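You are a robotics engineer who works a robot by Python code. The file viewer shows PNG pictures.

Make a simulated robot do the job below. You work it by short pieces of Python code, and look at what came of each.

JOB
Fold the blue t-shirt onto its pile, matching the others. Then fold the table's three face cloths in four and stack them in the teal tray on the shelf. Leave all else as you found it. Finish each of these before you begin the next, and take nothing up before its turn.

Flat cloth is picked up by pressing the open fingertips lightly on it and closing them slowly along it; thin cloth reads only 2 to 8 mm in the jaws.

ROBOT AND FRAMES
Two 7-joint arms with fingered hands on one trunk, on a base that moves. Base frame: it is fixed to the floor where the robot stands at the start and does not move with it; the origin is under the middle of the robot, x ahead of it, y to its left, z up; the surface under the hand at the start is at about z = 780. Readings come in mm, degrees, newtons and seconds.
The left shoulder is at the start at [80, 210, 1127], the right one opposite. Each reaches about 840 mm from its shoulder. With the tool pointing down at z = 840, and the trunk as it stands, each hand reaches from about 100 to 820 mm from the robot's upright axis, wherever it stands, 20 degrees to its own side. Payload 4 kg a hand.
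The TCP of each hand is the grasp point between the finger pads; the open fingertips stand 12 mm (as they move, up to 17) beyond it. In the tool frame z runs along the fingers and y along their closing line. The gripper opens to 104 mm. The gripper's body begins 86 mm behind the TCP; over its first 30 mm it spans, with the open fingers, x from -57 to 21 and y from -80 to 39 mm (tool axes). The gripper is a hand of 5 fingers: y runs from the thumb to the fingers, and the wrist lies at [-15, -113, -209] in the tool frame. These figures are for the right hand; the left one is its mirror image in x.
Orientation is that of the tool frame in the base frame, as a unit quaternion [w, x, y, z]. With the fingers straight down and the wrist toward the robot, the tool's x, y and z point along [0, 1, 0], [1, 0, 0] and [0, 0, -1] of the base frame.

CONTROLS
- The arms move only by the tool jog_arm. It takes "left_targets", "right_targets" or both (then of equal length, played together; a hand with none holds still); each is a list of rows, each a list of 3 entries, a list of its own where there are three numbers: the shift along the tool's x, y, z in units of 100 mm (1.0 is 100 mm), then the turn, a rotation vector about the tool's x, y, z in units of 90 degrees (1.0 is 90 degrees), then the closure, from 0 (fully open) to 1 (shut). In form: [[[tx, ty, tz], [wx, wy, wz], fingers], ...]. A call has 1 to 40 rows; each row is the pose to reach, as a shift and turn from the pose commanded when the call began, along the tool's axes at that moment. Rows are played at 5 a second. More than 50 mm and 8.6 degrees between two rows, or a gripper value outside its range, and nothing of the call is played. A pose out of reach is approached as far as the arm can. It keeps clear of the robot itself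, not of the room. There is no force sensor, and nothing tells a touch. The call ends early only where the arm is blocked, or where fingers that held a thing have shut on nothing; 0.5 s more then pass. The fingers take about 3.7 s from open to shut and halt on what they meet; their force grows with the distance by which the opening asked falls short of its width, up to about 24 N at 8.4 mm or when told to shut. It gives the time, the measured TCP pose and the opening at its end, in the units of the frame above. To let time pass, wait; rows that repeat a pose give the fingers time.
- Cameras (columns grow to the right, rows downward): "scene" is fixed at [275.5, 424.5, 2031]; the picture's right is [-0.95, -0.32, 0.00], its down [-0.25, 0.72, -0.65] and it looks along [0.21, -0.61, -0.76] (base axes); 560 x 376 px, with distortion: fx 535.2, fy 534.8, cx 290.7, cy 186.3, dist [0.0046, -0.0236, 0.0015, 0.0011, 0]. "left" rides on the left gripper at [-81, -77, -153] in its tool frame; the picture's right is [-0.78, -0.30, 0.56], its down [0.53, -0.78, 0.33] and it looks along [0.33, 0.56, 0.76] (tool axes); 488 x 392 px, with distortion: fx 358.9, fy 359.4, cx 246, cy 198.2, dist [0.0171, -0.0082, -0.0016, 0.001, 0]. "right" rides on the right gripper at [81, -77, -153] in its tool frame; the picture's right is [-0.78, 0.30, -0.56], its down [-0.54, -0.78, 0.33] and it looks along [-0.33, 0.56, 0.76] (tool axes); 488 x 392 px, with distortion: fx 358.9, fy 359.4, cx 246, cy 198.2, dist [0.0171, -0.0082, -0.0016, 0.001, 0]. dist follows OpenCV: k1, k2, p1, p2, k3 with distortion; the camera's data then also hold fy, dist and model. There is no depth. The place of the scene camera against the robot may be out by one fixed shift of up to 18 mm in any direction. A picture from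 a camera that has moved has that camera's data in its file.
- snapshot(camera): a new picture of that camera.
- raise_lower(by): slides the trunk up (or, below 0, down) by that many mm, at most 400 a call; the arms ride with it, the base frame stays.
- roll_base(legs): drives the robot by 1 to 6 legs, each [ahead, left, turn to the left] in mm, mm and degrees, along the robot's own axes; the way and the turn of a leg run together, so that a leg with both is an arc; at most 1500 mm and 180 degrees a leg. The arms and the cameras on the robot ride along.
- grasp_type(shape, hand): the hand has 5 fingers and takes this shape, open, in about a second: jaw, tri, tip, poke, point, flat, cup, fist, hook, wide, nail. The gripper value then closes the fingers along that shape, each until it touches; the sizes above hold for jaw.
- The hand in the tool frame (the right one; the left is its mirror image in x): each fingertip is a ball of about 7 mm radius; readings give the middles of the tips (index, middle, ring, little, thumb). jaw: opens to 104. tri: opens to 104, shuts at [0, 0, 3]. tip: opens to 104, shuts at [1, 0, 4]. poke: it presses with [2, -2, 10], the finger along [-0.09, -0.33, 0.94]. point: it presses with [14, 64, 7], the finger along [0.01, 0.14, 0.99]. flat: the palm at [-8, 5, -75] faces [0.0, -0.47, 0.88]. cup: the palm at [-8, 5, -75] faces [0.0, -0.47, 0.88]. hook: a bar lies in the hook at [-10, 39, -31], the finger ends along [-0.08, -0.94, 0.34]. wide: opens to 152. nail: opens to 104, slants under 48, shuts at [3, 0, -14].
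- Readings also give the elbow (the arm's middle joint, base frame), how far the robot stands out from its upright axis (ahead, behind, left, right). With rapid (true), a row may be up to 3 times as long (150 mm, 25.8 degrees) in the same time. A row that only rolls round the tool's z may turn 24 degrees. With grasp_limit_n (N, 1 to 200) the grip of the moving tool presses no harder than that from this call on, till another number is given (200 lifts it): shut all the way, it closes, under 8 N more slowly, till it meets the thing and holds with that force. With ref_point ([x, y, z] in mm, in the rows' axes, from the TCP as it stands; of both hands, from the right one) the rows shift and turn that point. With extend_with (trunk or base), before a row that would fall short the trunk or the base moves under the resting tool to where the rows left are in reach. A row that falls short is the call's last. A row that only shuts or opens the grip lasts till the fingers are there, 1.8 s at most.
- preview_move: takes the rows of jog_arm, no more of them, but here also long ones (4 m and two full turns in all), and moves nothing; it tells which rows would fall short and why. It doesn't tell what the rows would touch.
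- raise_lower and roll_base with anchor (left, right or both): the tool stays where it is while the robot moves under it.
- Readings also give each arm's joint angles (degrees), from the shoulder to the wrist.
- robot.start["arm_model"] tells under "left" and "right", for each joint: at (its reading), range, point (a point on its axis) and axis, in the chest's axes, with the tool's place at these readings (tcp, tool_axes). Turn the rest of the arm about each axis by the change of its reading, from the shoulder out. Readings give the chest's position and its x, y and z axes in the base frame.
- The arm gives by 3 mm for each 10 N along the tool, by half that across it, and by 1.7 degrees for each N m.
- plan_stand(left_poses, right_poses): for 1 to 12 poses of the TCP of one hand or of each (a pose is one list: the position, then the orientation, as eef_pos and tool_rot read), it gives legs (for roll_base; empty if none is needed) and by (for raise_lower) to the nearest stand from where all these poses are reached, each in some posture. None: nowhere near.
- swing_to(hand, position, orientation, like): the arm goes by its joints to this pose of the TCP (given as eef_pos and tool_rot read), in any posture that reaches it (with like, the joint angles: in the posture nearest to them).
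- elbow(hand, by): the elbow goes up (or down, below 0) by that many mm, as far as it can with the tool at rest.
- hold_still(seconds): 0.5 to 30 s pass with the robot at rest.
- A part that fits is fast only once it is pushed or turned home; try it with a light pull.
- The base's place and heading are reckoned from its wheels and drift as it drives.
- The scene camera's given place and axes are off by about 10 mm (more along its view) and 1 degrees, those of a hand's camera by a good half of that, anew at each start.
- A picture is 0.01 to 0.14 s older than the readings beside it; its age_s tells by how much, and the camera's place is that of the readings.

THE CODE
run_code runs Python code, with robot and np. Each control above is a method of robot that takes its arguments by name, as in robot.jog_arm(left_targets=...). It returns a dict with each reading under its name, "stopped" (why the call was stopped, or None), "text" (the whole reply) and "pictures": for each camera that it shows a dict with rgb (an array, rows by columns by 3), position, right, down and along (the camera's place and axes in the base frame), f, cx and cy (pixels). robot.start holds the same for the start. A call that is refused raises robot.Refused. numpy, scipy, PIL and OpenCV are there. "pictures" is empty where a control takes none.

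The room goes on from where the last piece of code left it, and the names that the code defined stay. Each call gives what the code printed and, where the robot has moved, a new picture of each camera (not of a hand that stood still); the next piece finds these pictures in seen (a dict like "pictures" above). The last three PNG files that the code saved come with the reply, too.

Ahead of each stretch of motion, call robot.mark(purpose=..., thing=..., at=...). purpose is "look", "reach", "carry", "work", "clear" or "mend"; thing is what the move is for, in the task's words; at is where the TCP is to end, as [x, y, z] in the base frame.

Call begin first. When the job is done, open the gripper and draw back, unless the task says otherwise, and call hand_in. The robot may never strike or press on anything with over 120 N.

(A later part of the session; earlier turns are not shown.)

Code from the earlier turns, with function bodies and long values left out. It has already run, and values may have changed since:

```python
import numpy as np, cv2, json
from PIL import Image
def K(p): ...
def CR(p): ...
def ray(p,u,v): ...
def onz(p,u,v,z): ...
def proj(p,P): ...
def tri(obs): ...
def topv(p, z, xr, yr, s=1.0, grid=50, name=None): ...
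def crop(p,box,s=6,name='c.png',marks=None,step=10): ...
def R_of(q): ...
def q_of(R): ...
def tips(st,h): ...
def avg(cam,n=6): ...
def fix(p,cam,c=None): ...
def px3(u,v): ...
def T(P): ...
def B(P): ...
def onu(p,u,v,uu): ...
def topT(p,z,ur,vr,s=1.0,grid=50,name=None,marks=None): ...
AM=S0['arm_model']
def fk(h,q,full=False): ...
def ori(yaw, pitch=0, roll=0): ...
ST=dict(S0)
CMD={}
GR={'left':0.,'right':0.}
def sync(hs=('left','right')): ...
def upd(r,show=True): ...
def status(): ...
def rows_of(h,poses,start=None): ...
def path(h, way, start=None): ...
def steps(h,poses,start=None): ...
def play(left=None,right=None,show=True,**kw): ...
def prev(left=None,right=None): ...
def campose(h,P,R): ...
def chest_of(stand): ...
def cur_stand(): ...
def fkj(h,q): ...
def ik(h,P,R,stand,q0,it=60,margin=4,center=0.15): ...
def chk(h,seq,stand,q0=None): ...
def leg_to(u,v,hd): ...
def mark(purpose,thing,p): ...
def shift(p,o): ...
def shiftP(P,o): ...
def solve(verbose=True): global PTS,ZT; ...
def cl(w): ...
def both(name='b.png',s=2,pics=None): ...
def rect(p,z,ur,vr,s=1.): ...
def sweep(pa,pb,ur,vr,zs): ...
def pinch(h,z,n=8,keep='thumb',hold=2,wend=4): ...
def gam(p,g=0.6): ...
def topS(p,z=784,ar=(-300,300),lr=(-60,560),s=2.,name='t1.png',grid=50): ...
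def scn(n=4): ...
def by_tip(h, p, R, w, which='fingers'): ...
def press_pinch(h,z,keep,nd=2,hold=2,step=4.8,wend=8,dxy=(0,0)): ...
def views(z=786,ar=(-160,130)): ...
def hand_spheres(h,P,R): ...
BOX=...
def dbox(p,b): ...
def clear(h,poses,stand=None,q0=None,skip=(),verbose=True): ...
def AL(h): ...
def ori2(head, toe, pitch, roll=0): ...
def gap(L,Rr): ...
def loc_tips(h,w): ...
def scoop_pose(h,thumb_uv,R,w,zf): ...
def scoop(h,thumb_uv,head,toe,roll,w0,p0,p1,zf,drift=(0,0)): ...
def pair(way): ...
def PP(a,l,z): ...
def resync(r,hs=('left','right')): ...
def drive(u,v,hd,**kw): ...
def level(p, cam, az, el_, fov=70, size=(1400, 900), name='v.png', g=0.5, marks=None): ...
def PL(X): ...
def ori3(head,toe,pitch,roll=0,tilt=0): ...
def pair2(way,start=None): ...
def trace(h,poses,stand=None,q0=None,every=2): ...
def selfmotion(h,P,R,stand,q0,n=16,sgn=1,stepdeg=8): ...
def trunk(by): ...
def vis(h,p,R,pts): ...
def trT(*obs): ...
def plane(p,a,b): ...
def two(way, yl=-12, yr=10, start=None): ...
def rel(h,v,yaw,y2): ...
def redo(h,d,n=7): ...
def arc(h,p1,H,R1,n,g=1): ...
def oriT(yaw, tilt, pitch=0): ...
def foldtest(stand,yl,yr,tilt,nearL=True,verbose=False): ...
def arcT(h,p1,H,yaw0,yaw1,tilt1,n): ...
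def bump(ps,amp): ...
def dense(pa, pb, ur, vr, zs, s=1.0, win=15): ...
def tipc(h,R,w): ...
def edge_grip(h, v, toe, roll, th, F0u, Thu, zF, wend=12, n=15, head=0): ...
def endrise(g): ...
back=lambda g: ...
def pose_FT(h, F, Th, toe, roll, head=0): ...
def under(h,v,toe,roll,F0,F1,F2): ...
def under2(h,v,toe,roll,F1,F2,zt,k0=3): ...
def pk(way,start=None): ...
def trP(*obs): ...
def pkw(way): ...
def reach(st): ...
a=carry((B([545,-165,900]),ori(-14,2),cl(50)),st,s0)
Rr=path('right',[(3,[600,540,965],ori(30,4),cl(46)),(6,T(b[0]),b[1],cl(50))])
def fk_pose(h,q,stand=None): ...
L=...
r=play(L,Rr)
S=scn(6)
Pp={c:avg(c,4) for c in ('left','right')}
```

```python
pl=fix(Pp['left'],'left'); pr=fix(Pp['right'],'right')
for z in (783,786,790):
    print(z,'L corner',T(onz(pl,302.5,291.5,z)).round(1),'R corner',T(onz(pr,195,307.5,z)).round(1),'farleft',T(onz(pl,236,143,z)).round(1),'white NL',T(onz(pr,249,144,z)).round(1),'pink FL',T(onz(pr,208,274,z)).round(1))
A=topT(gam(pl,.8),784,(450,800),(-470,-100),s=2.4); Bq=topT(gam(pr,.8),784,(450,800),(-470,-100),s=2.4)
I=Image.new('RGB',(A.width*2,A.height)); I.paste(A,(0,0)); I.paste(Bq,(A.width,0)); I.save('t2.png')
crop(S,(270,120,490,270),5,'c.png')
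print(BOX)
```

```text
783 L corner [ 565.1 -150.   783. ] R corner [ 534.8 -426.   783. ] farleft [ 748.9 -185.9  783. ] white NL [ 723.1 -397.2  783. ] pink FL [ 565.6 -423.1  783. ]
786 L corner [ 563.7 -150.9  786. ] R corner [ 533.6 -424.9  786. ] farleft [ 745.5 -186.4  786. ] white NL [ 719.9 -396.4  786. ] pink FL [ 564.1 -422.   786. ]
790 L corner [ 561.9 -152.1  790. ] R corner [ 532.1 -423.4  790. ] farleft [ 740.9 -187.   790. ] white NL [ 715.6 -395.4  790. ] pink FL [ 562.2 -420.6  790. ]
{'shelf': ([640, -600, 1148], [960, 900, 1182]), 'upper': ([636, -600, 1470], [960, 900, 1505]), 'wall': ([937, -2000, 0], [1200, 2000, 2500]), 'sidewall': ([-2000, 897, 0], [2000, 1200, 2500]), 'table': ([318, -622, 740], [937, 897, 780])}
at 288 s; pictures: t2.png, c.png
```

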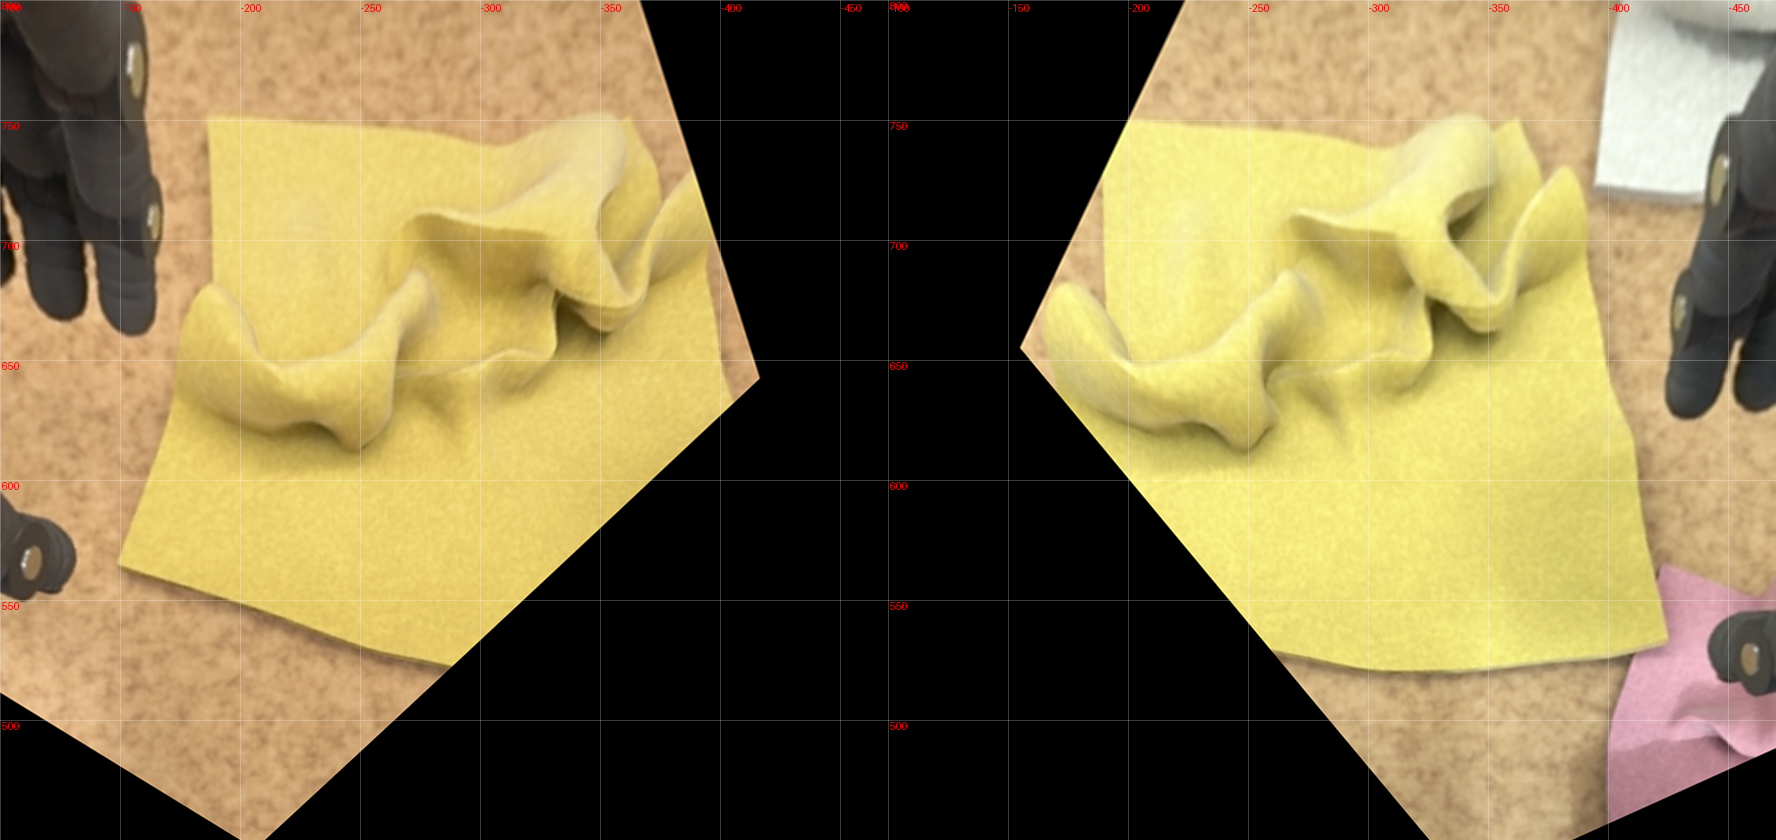

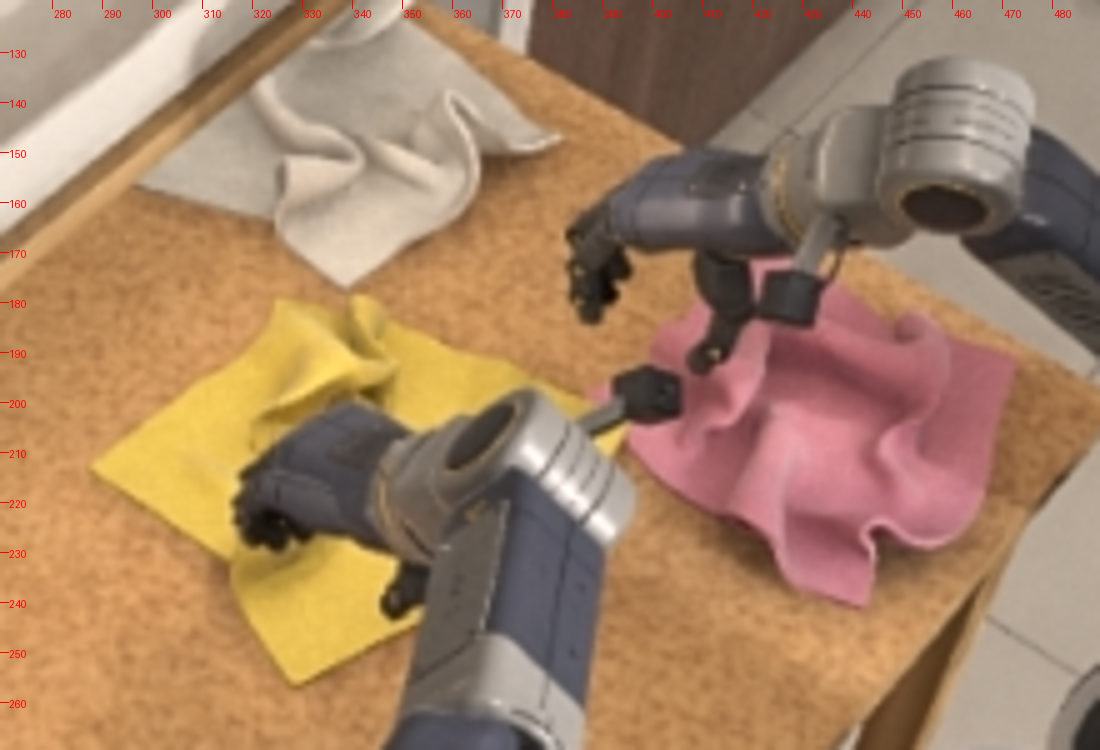

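```python
w0=44
RL=ori(-17,2,0); RR=ori(10,2,0)
pL=np.array([577,-182.]); pR=np.array([547,-389.])
La=path('left',[(5,[*pL,822],RL,cl(w0)),(3,[*pL,799],RL,cl(w0))]); Ra=path('right',[(5,[*pR,822],RR,cl(w0)),(3,[*pR,799],RR,cl(w0))])
rr=prev(La,Ra); print(gap(La,Ra)); qL=clear('left',La); qR=clear('right',Ra)
st=cur_stand()
for u0 in (450,480,510):
    print('u0',u0)
    seqL=[([u0,-90,1065],ori(-8,5)),([u0+165,-90,905],ori(-8,10)),([u0+35,-90,802],ori(-8,30))]
    seqR=[([u0,-310,1065],ori(8,5)),([u0+165,-310,905],ori(8,10)),([u0+35,-310,802],ori(8,30)),([u0+72,-200,860],ori(90,2)),([u0+72,-200,795],ori(90,2))]
    chk('left',seqL,st,qL); chk('right',seqR,st,qR)
print(AM['right']['range'],AM['left']['range'])
print(gap([(B([500,-90,1065]),ori(-8,5),1)],[(B([500,-310,1065]),ori(8,5),1)]),gap([(B([500,-90,1065]),ori(-3,5),1)],[(B([500,-310,1065]),ori(3,5),1)]))
```

```text
every row is in reach
left fingertips at the last pose, as now bent (base frame): [[486.0, -411.0, 796.0], [497.0, -398.0, 796.0], [508.0, -385.0, 800.0], [518.0, -376.0, 812.0], [441.0, -367.0, 794.0]]
right fingertips at the last pose, as now bent (base frame): [[389.0, -568.0, 797.0], [386.0, -585.0, 797.0], [383.0, -602.0, 801.0], [381.0, -616.0, 813.0], [326.0, -560.0, 796.0]]
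(27, 3, 10, 10)
left ik err 0.0 {'table': (30, 7, 0)} q [ 49.  57. -95.  96.  33. -56.  39.]
right ik err 0.1 {'table': (30, 7, 0)} q [ 21.  18. -46. 100.   2. -75.  18.]
u0 450
left [ 450  -90 1065] err 0.0 q [ 72.  88. -59. 129.  77. -87.  46.] elbow [ 206.  192. 1142.] wrist [ 322.  -57. 1263.]
left [615 -90 905] err 0.0 q [ 59.  65. -85. 101.  40. -59.  36.] elbow [ 253.  145. 1036.] wrist [ 470.  -55. 1091.]
left [485 -90 802] err 0.0 q [  91.   62. -140.  115.  -45.  -38.  100.] elbow [ 114.  174. 1035.] wrist [286. -47. 926.]
right [ 450 -310 1065] err 0.2 q [ 19. 103. -73. 117.  67. -98.  87.] elbow [ 397. -632. 1227.] wrist [ 322. -343. 1263.]
right [ 615 -310  905] err 0.0 q [ 19.  78. -94.  91.  34. -69.  74.] elbow [ 397. -637. 1105.] wrist [ 471. -345. 1091.]
right [ 485 -310  802] err 0.2 q [  30.   48. -122.  106.  -28.  -81.   99.] elbow [ 316. -649.  970.] wrist [ 286. -353.  927.]
right [ 522 -200  860] err 0.2 q [   3.   98. -125.   71.  -31.   32.  122.] elbow [ 420. -552. 1218.] wrist [ 537. -321. 1065.]
right [ 522 -200  795] err 0.1 q [   4.   85. -119.   65.  -46.   32.  124.] elbow [ 424. -558. 1146.] wrist [ 537. -321. 1000.]
u0 480
left [ 480  -90 1065] err 0.0 q [ 69.  88. -61. 124.  74. -86.  44.] elbow [ 224.  187. 1142.] wrist [ 352.  -57. 1263.]
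left [645 -90 905] err 0.0 q [ 55.  67. -83.  94.  42. -57.  34.] elbow [ 274.  137. 1043.] wrist [ 500.  -55. 1091.]
left [515 -90 802] err 0.3 q [  91.   56. -132.  111.  -36.  -33.   89.] elbow [ 114.  160. 1009.] wrist [316. -47. 927.]
right [ 480 -310 1065] err 0.2 q [ 19. 100. -73. 112.  64. -97.  81.] elbow [ 399. -635. 1211.] wrist [ 352. -343. 1263.]
right [ 645 -310  905] err 0.0 q [ 18.  76. -90.  84.  34. -66.  68.] elbow [ 397. -628. 1094.] wrist [ 501. -345. 1091.]
right [ 515 -310  802] err 0.1 q [  31.   47. -117.  102.  -27.  -75.   95.] elbow [ 308. -651.  964.] wrist [ 316. -353.  927.]
right [ 552 -200  860] err 0.3 q [   2.   95. -123.   62.  -30.   37.  118.] elbow [ 423. -546. 1202.] wrist [ 567. -321. 1065.]
right [ 552 -200  795] err 0.1 q [   2.   82. -116.   57.  -44.   37.  119.] elbow [ 424. -550. 1132.] wrist [ 567. -321. 1000.]
u0 510
left [ 510  -90 1065] err 0.0 q [ 65.  88. -64. 118.  72. -84.  42.] elbow [ 242.  180. 1143.] wrist [ 382.  -57. 1263.]
left [675 -90 905] err 0.0 q [ 50.  68. -82.  86.  45. -55.  32.] elbow [ 294.  126. 1049.] wrist [ 530.  -55. 1091.]
left [545 -90 802] err 0.3 q [  92.   48. -124.  107.  -22.  -28.   69.] elbow [107. 130. 969.] wrist [346. -47. 927.]
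right [ 510 -310 1065] err 0.3 q [ 19.  96. -72. 107.  59. -96.  74.] elbow [ 403. -633. 1188.] wrist [ 382. -343. 1263.]
right [ 675 -310  905] err 0.0 q [ 15.  74. -84.  77.  33. -64.  61.] elbow [ 398. -615. 1078.] wrist [ 531. -345. 1091.]
right [ 545 -310  802] err 0.1 q [  32.   44. -110.   98.  -27.  -68.   89.] elbow [ 295. -648.  952.] wrist [ 346. -353.  926.]
right [ 582 -200  860] err 0.3 q [  -0.   93. -122.   53.  -29.   43.  114.] elbow [ 426. -534. 1189.] wrist [ 597. -321. 1065.]
right [ 582 -200  795] err 0.1 q [  -1.   80. -113.   46.  -42.   43.  113.] elbow [ 424. -534. 1122.] wrist [ 597. -321. 1000.]
[[-107.0, 107.0], [-66.0, 124.0], [-147.0, 147.0], [2.0, 147.0], [-164.0, 164.0], [-115.0, 115.0], [-172.0, 172.0]] [[-107.0, 107.0], [-66.0, 124.0], [-147.0, 147.0], [2.0, 147.0], [-164.0, 164.0], [-115.0, 115.0], [-172.0, 172.0]]
(19, 0, 10, 10) (1, 0, 10, 10)
at 288 s; pictures: scene
```

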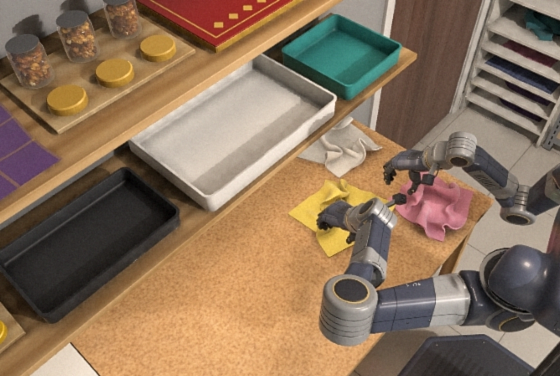

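```python
robot.mark(purpose='reach',thing='yellow face cloth',at=[float(x) for x in B([*pR,791.5])])
def pp_from(h,start,z,keep,nd=2):
    sv=(CMD[h],GR[h]); CMD[h]=start[:2]; GR[h]=start[2]
    out=press_pinch(h,z,keep,nd=nd); CMD[h],GR[h]=sv
    return out
Lp=pp_from('left',La[-1],791.3,'mid'); Rp=pp_from('right',Ra[-1],791.5,'mid')
print(len(La+Lp))
play(La+Lp,Ra+Rp)
Pq=both('b.png',2)
```

```text
21
t 292.9 stopped None base [  49. -307.] -0.4 chest z 1163.6
  left [ 578.2 -180.3  793.1] err [1.2 1.7 1.8] 0.7 w 12.4 tip z [782.5 783.8 785.7 798.3 786.7] elbow [ 340.  112. 1125.]
  right [ 547.2 -388.4  793.4] err [0.2 0.6 1.9] 0.7 w 10.7 tip z [782.3 784.4 786.1 798.2 786.5] elbow [ 187. -554.  872.]
at 293 s; pictures: scene, right, left, b.png
```

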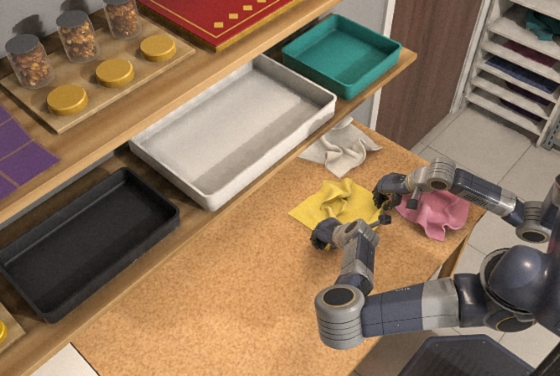

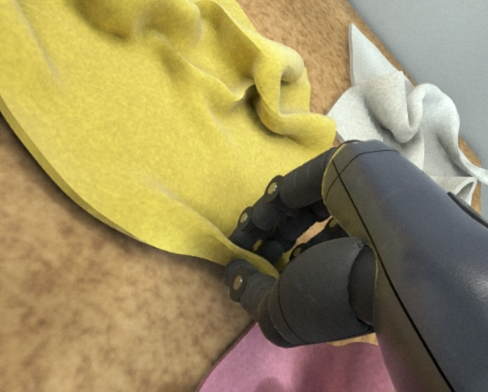

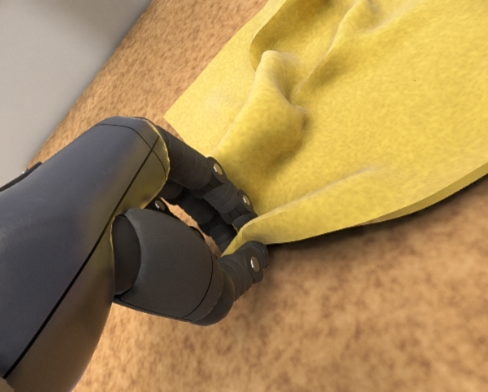

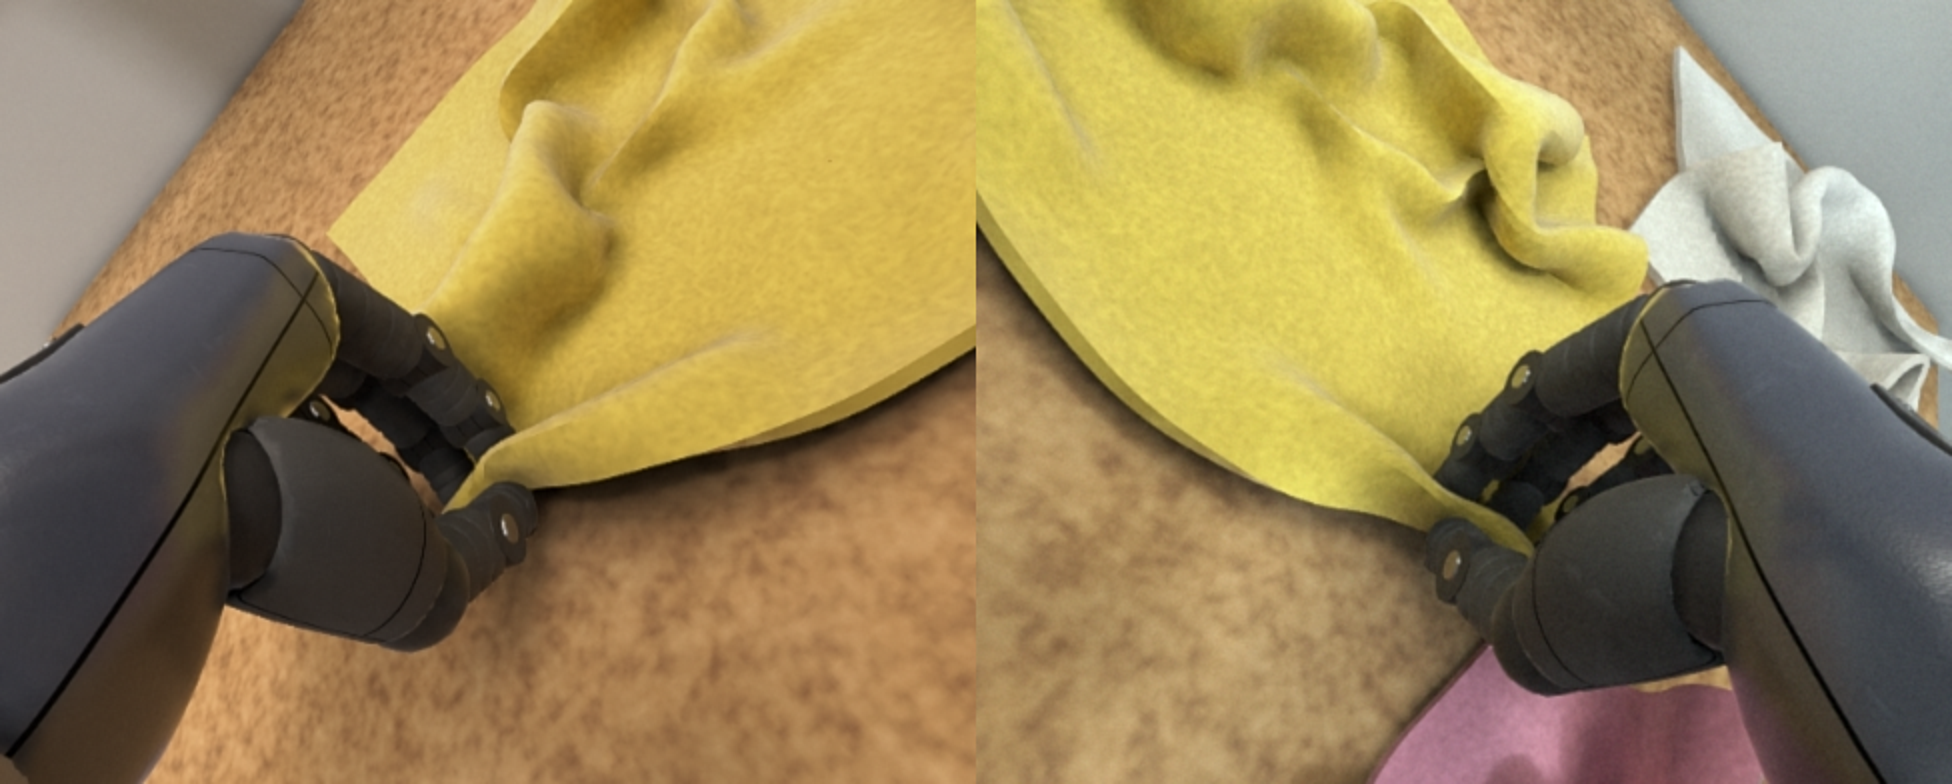

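```python
mark('work','yellow face cloth',[490,-309,1065])
L=path('left',[(4,[570,-172,850],ori(-15,2),1),(10,[490,-91,1068],ori(-8,3),1)])
Rr=path('right',[(4,[545,-383,850],ori(9,2),1),(10,[490,-309,1068],ori(8,3),1)])
rr=prev(L,Rr); print(gap(L,Rr)); clear('left',L); clear('right',Rr)
print([round(float(np.linalg.norm(a[0]-b[0]))) for a,b in zip(L,Rr)])
if 'every row' in rr['text']:
    play(L,Rr); Pq=both('b.png',2); S=scn(4); crop(S,(240,110,480,300),5,'c.png')
```

```text
every row is in reach
left fingertips at the last pose, as now bent (base frame): [[428.0, -280.0, 1064.0], [435.0, -266.0, 1065.0], [440.0, -250.0, 1067.0], [448.0, -236.0, 1079.0], [415.0, -271.0, 1068.0]]
right fingertips at the last pose, as now bent (base frame): [[347.0, -469.0, 1066.0], [343.0, -486.0, 1067.0], [333.0, -501.0, 1069.0], [331.0, -516.0, 1081.0], [331.0, -469.0, 1069.0]]
(16, 13, 10, 10)
left ik err 0.1 {'table': (28, 0, 0)} q [ 68.  94. -65. 120.  78. -82.  45.]
right ik err 0.2 {'table': (28, 0, 0)} q [ 20. 104. -76. 108.  68. -92.  79.]
[209, 210, 211, 212, 213, 214, 215, 216, 216, 217, 217, 218, 218, 218]
t 296.2 stopped None base [  49. -307.] -0.4 chest z 1162.2
  left [ 489.8  -88.5 1067. ] err [-0.2  2.5 -1. ] 0.6 w 6.1 tip z [1055.8 1055.9 1060.3 1072.6 1060.3] elbow [ 200.  188. 1216.]
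  right [ 488.1 -309.2 1069.1] err [-1.9 -0.2  1.1] 0.5 w 5.1 tip z [1058.  1058.6 1061.9 1074.8 1062. ] elbow [ 413. -584. 1100.]
at 297 s; pictures: scene, right, left, b.png, c.png
```

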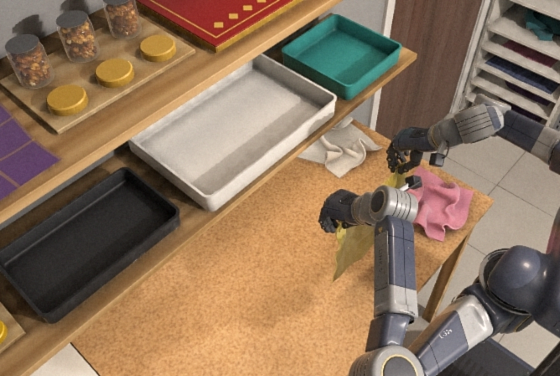

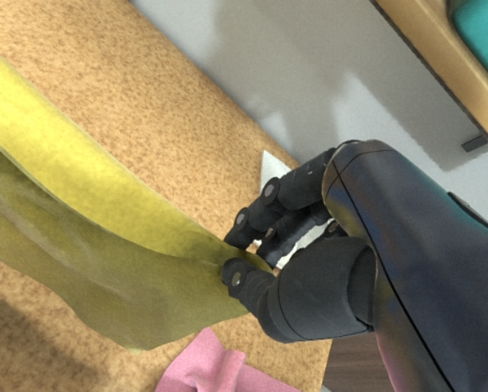

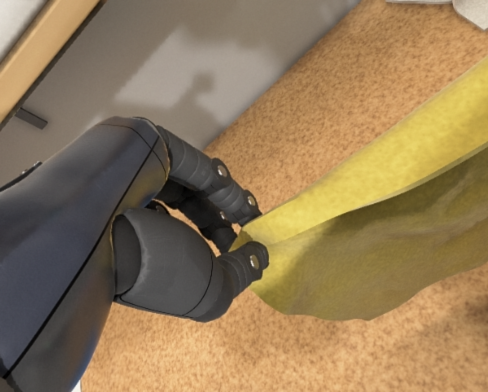

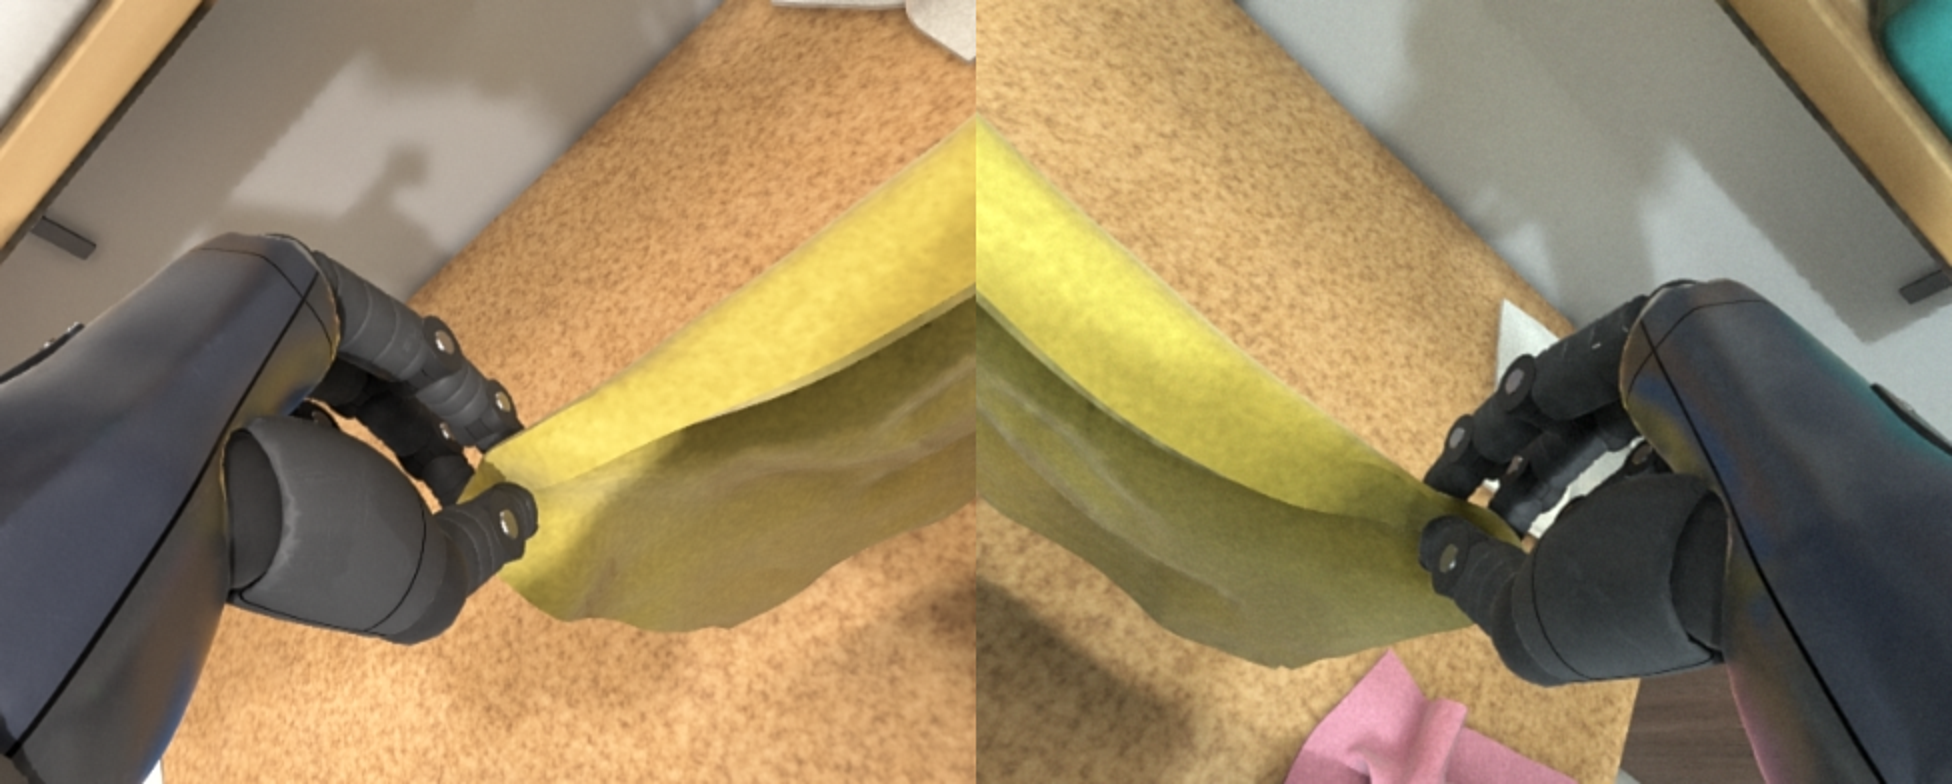

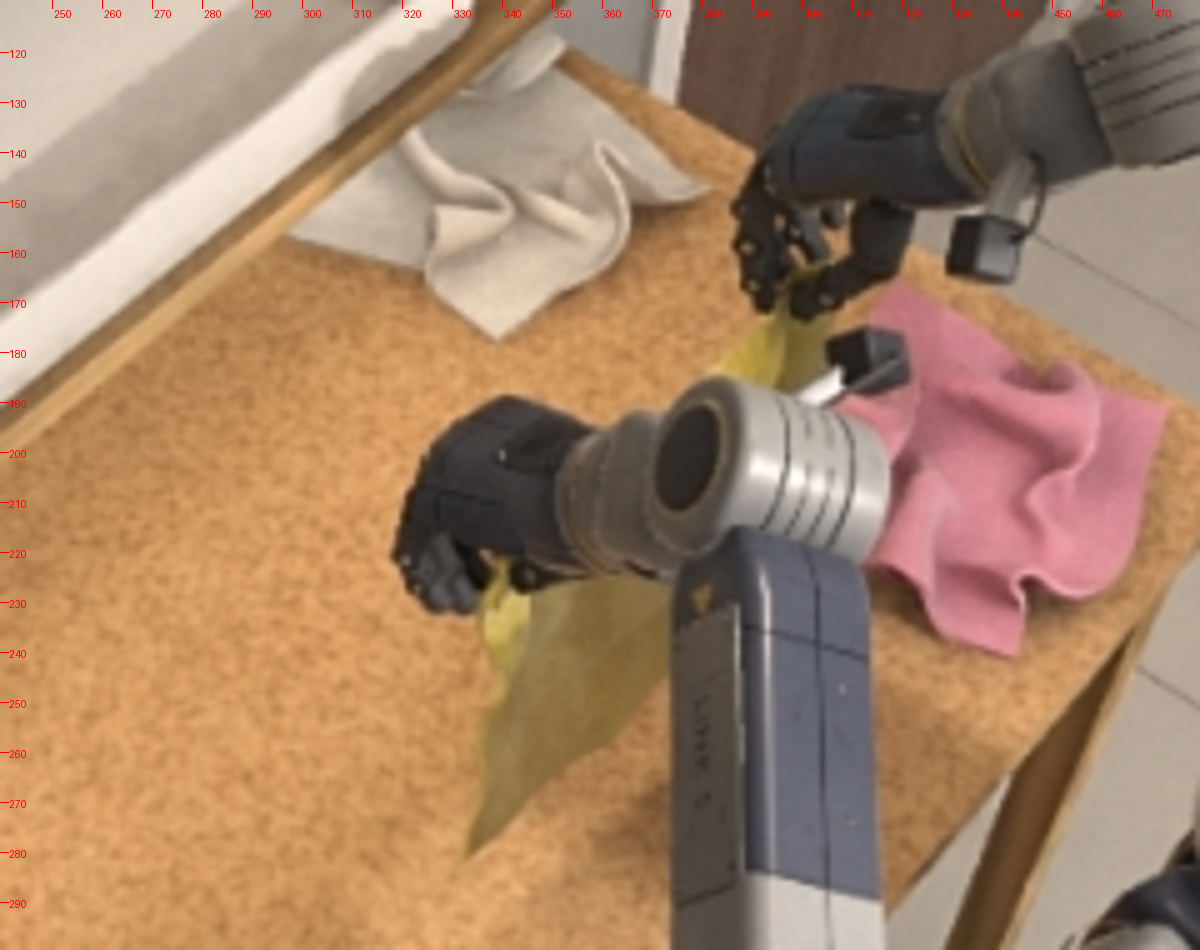

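```python
OFF=np.array([2,-7,0.])   # robot's frame minus scene camera's frame
def scnR(n=4):
    p=scn(n); p=dict(p); p['position']=np.array(p['position'])+B(OFF); return p
S=scnR(6)
for z in (790,800,810,820,830,840): print(z,T(onz(S,332.7,281.5,z)).round())
pl=fix(avg('left',4),'left'); pr=fix(avg('right',4),'right')
for z in (800,815,830):
    print(z,'L',[T(onz(pl,x,y,z)).round()[:2].tolist() for x,y in ((252,290),(283,310),(320,315),(363,313),(420,284),(487,254))])
    print(z,'R',[T(onz(pr,x,y,z)).round()[:2].tolist() for x,y in ((1,250),(50,272),(92,315),(155,333),(245,315))])
A=topT(gam(pl,.7),815,(380,640),(-400,0),s=2.2); Bq=topT(gam(pr,.7),815,(380,640),(-400,0),s=2.2); C=topT(gam(S,.8),815,(380,640),(-400,0),s=2.2)
I=Image.new('RGB',(A.width*2,A.height*2)); I.paste(A,(0,0)); I.paste(Bq,(A.width,0)); I.paste(C,(0,A.height)); I.save('t2.png')
```

```text
790 [505. -94. 790.]
800 [501. -89. 800.]
810 [498. -84. 810.]
820 [495. -79. 820.]
830 [491. -75. 830.]
840 [488. -70. 840.]
800 L [[619.0, 49.0], [569.0, 20.0], [537.0, -21.0], [512.0, -66.0], [504.0, -135.0], [493.0, -203.0]]
800 R [[499.0, -180.0], [507.0, -229.0], [495.0, -291.0], [516.0, -362.0], [601.0, -461.0]]
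815 L [[611.0, 42.0], [563.0, 14.0], [532.0, -26.0], [507.0, -70.0], [500.0, -136.0], [489.0, -202.0]]
815 R [[495.0, -182.0], [503.0, -230.0], [491.0, -289.0], [511.0, -358.0], [594.0, -453.0]]
830 L [[603.0, 34.0], [556.0, 7.0], [526.0, -30.0], [503.0, -73.0], [496.0, -137.0], [486.0, -200.0]]
830 R [[491.0, -184.0], [499.0, -230.0], [488.0, -288.0], [507.0, -353.0], [587.0, -445.0]]
at 300 s; pictures: t2.png
```

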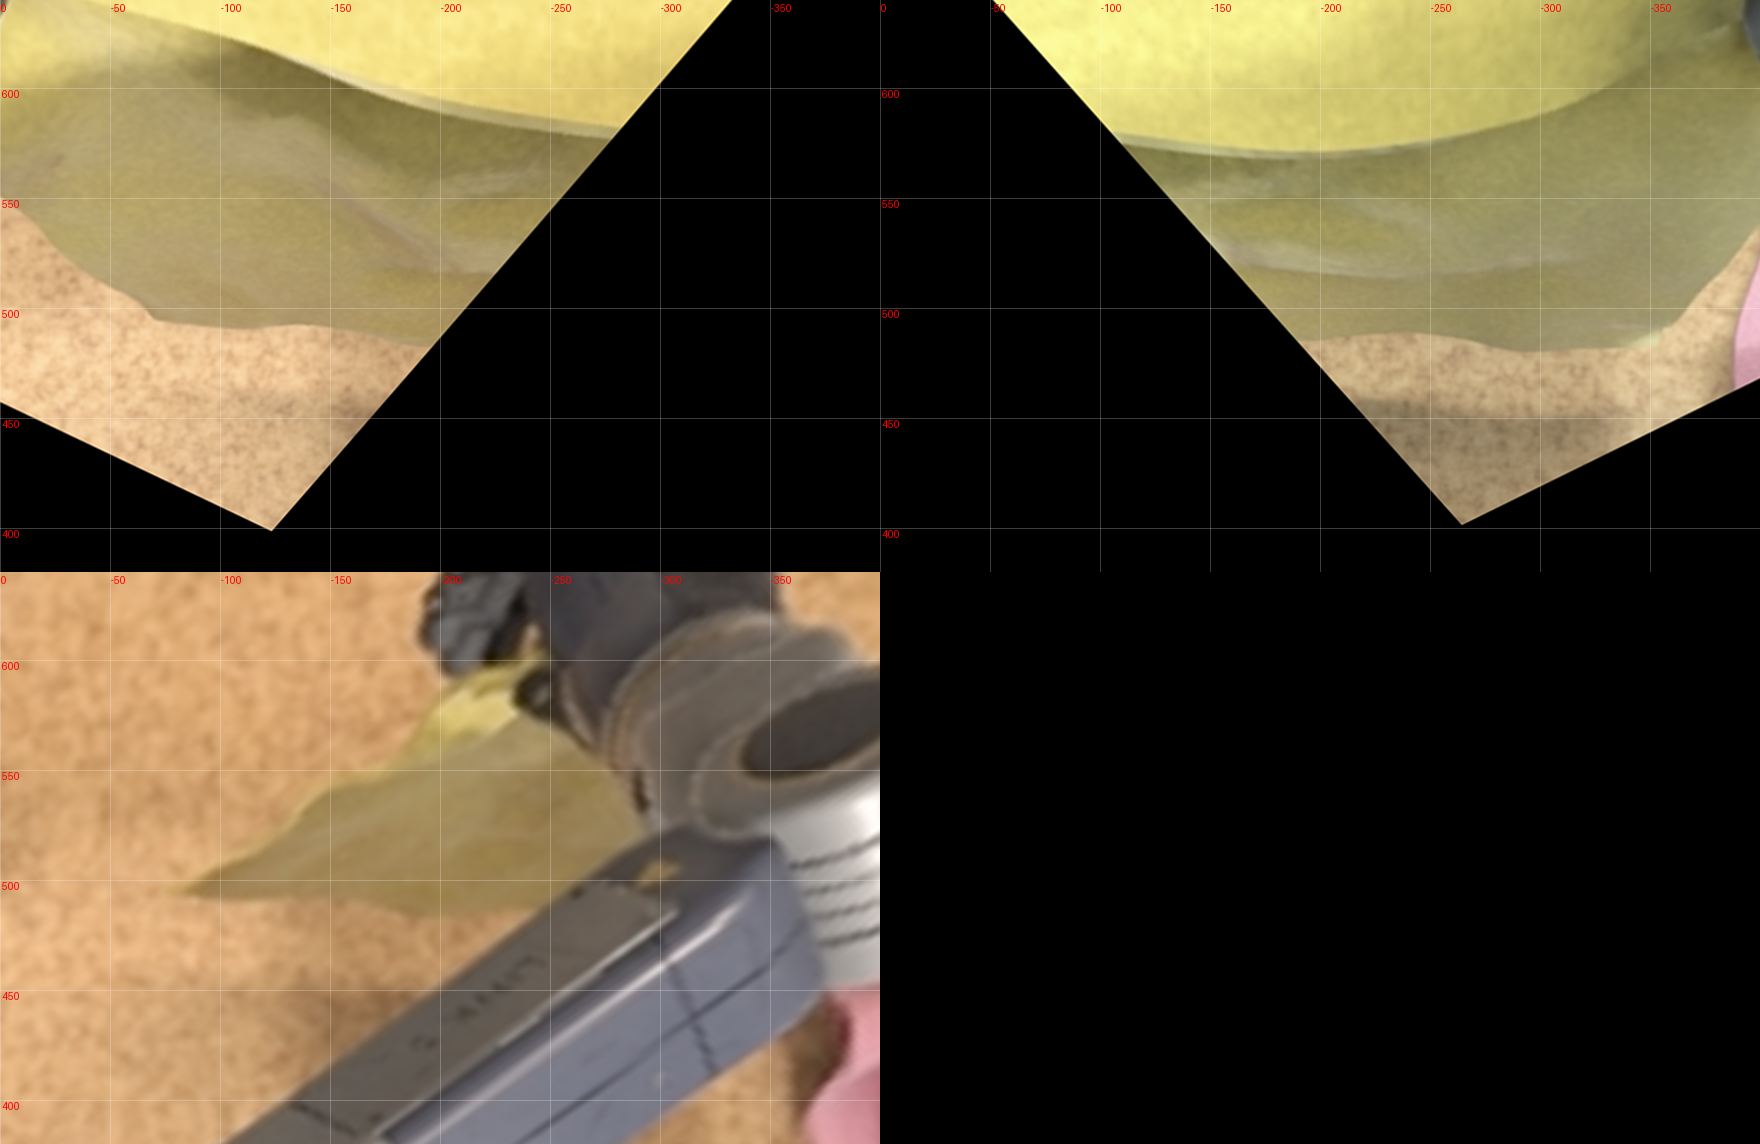

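```python
mark('work','yellow face cloth',[668,-309,868])
L,Rr=two([(3,497,1022,3,-91,-309),(9,668,868,4,-91,-309)],-8,8)
rr=prev(L,Rr); clear('left',L); clear('right',Rr)
def look3(ur,vr,z=786,s=2.2,name='t2.png',n=3):
    global S,pl,pr
    S=scnR(n+1); pl=fix(avg('left',n),'left'); pr=fix(avg('right',n),'right')
    A=topT(gam(pl,.8),z,ur,vr,s=s); Bq=topT(gam(pr,.8),z,ur,vr,s=s); C=topT(gam(S,.9),z,ur,vr,s=s)
    I=Image.new('RGB',(A.width*2,A.height*2)); I.paste(A,(0,0)); I.paste(Bq,(A.width,0)); I.paste(C,(0,A.height)); I.save(name)
    both('b.png',2,{'left':pl,'right':pr})
if 'every row' in rr['text']:
    play(L,Rr); look3((440,720),(-400,0))
```

```text
every row is in reach
left fingertips at the last pose, as now bent (base frame): [[592.0, -351.0, 863.0], [600.0, -333.0, 864.0], [602.0, -316.0, 868.0], [610.0, -303.0, 880.0], [581.0, -337.0, 867.0]]
right fingertips at the last pose, as now bent (base frame): [[515.0, -534.0, 867.0], [507.0, -553.0, 867.0], [496.0, -568.0, 871.0], [494.0, -583.0, 883.0], [497.0, -535.0, 870.0]]
left ik err 0.0 {} q [ 48.  67. -83.  82.  47. -57.  30.]
right ik err 0.2 {} q [ 14.  72. -86.  72.  38. -64.  58.]
t 303.1 stopped None base [  49. -307.] -0.4 chest z 1162.6
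  left [668.  -88.1 867.2] err [-0.   2.9 -0.8] 0.4 w 6.1 tip z [856.2 856.3 860.6 872.9 860.4] elbow [ 310.  135. 1106.]
  right [ 668.3 -308.2  870.4] err [0.3 0.8 2.4] 0.3 w 5.1 tip z [859.4 860.  863.2 876.1 863.3] elbow [ 392. -603. 1050.]
at 303 s; pictures: scene, right, left, t2.png, b.png
```

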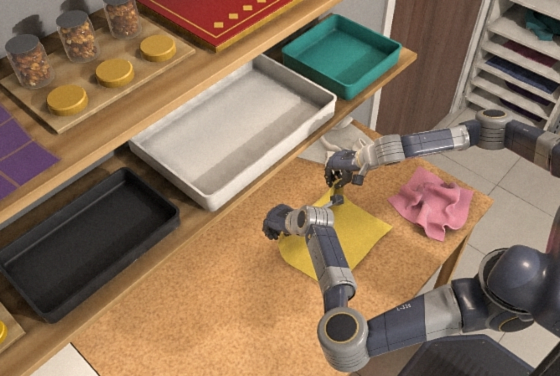

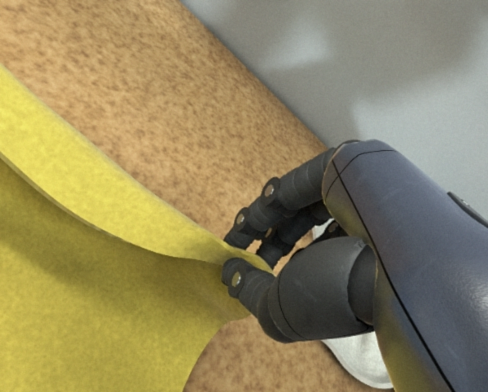

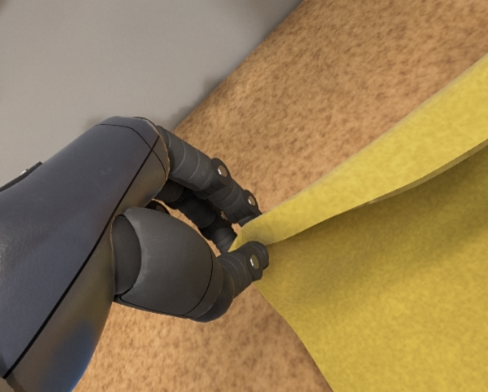

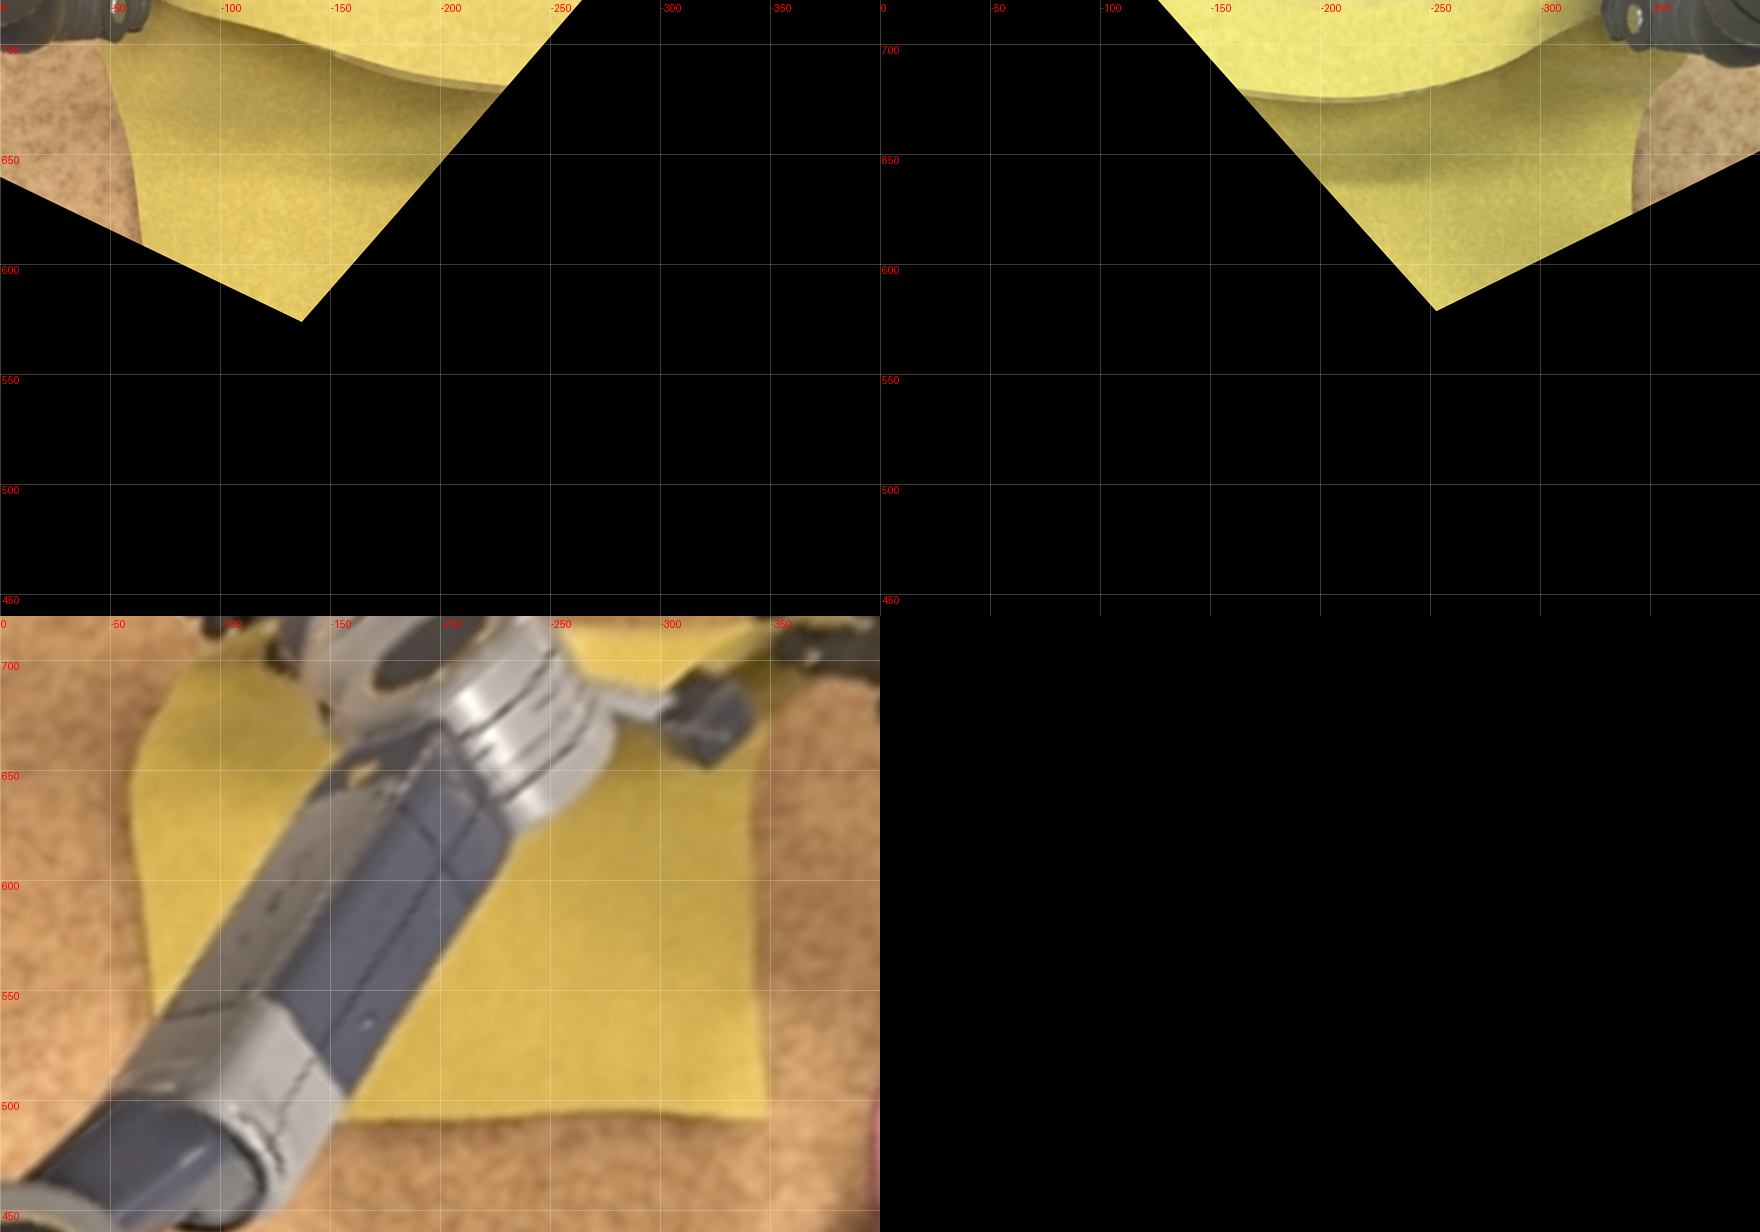

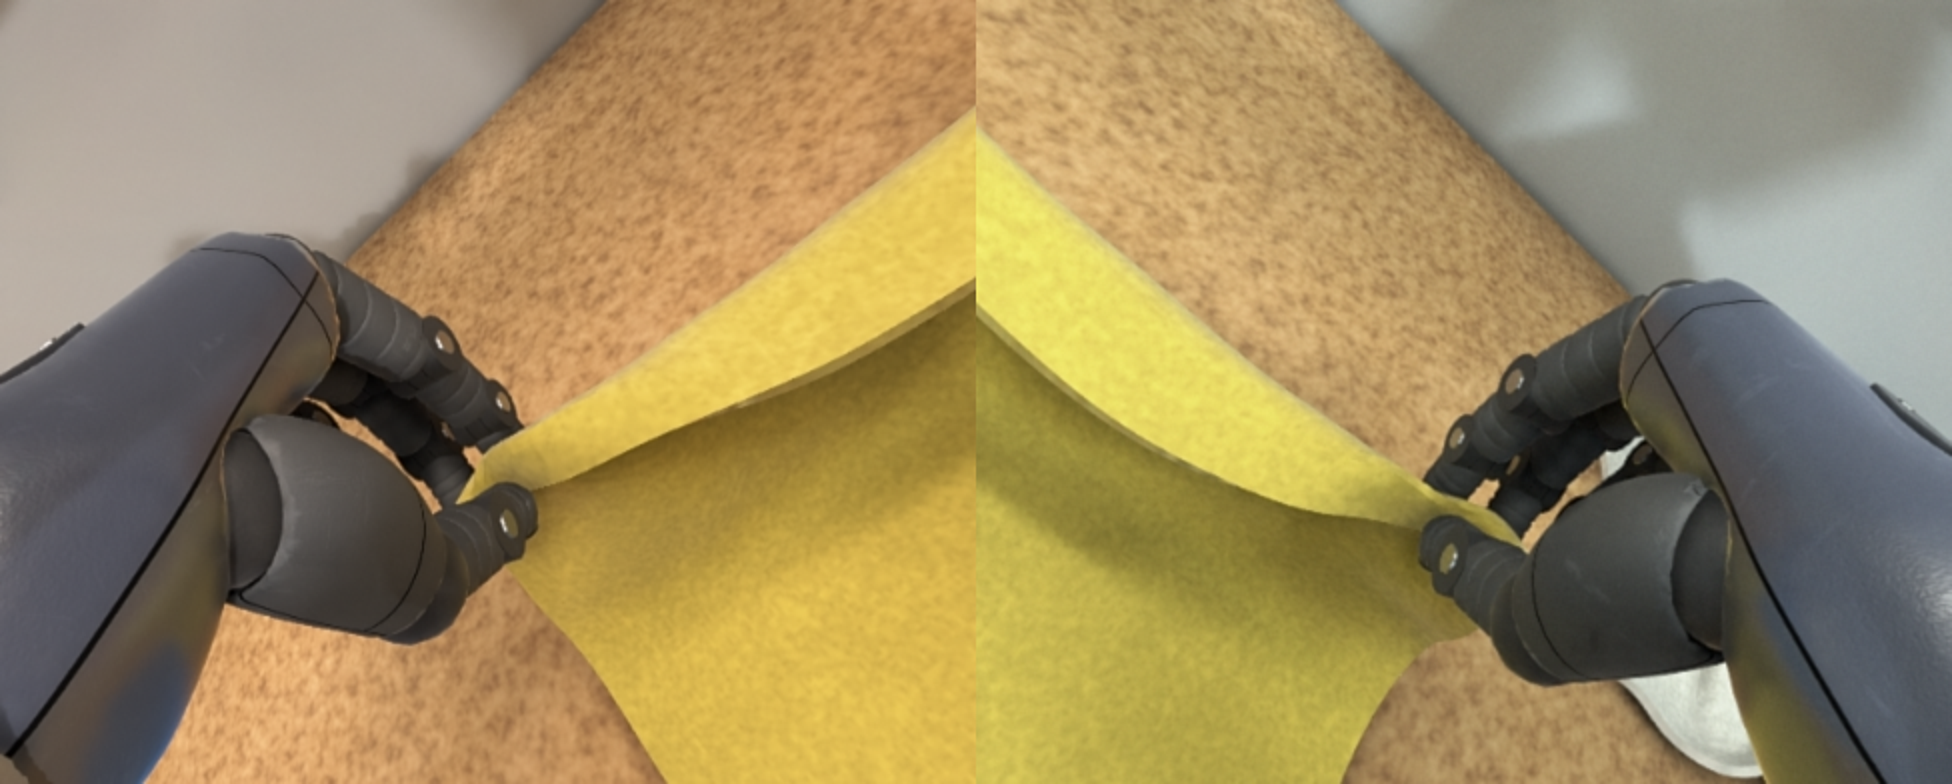

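```python
mark('work','yellow face cloth',[538,-319,816])
L,Rr=two([(4,600,860,3,-97,-314),(5,538,816,0,-103,-319)],-8,8)
rr=prev(L,Rr); clear('left',L); clear('right',Rr)
if 'every row' in rr['text']:
    play(L,Rr); look3((440,720),(-400,0),z=790)
```

```text
every row is in reach
left fingertips at the last pose, as now bent (base frame): [[467.0, -313.0, 810.0], [475.0, -296.0, 811.0], [477.0, -278.0, 815.0], [486.0, -266.0, 827.0], [456.0, -300.0, 815.0]]
right fingertips at the last pose, as now bent (base frame): [[391.0, -494.0, 812.0], [383.0, -513.0, 813.0], [373.0, -527.0, 817.0], [372.0, -543.0, 829.0], [374.0, -495.0, 817.0]]
left ik err 0.0 {'table': (45, 8, 0)} q [ 66.  54. -96. 106.  33. -64.  37.]
right ik err 0.0 {'table': (45, 8, 0)} q [ 24.  54. -88.  96.  22. -78.  64.]
t 305.5 stopped None base [  49. -307.] -0.4 chest z 1162.8
  left [ 537.8 -100.9  814.9] err [-0.2  2.1 -1.1] 0.4 w 6.0 tip z [802.9 803.2 808.  820.3 808.3] elbow [ 242.  164. 1071.]
  right [ 538.  -317.7  817.3] err [0.  1.3 1.3] 0.8 w 5.0 tip z [805.5 806.3 810.  822.7 809.7] elbow [ 350. -642. 1005.]
at 306 s; pictures: scene, right, left, t2.png, b.png
```

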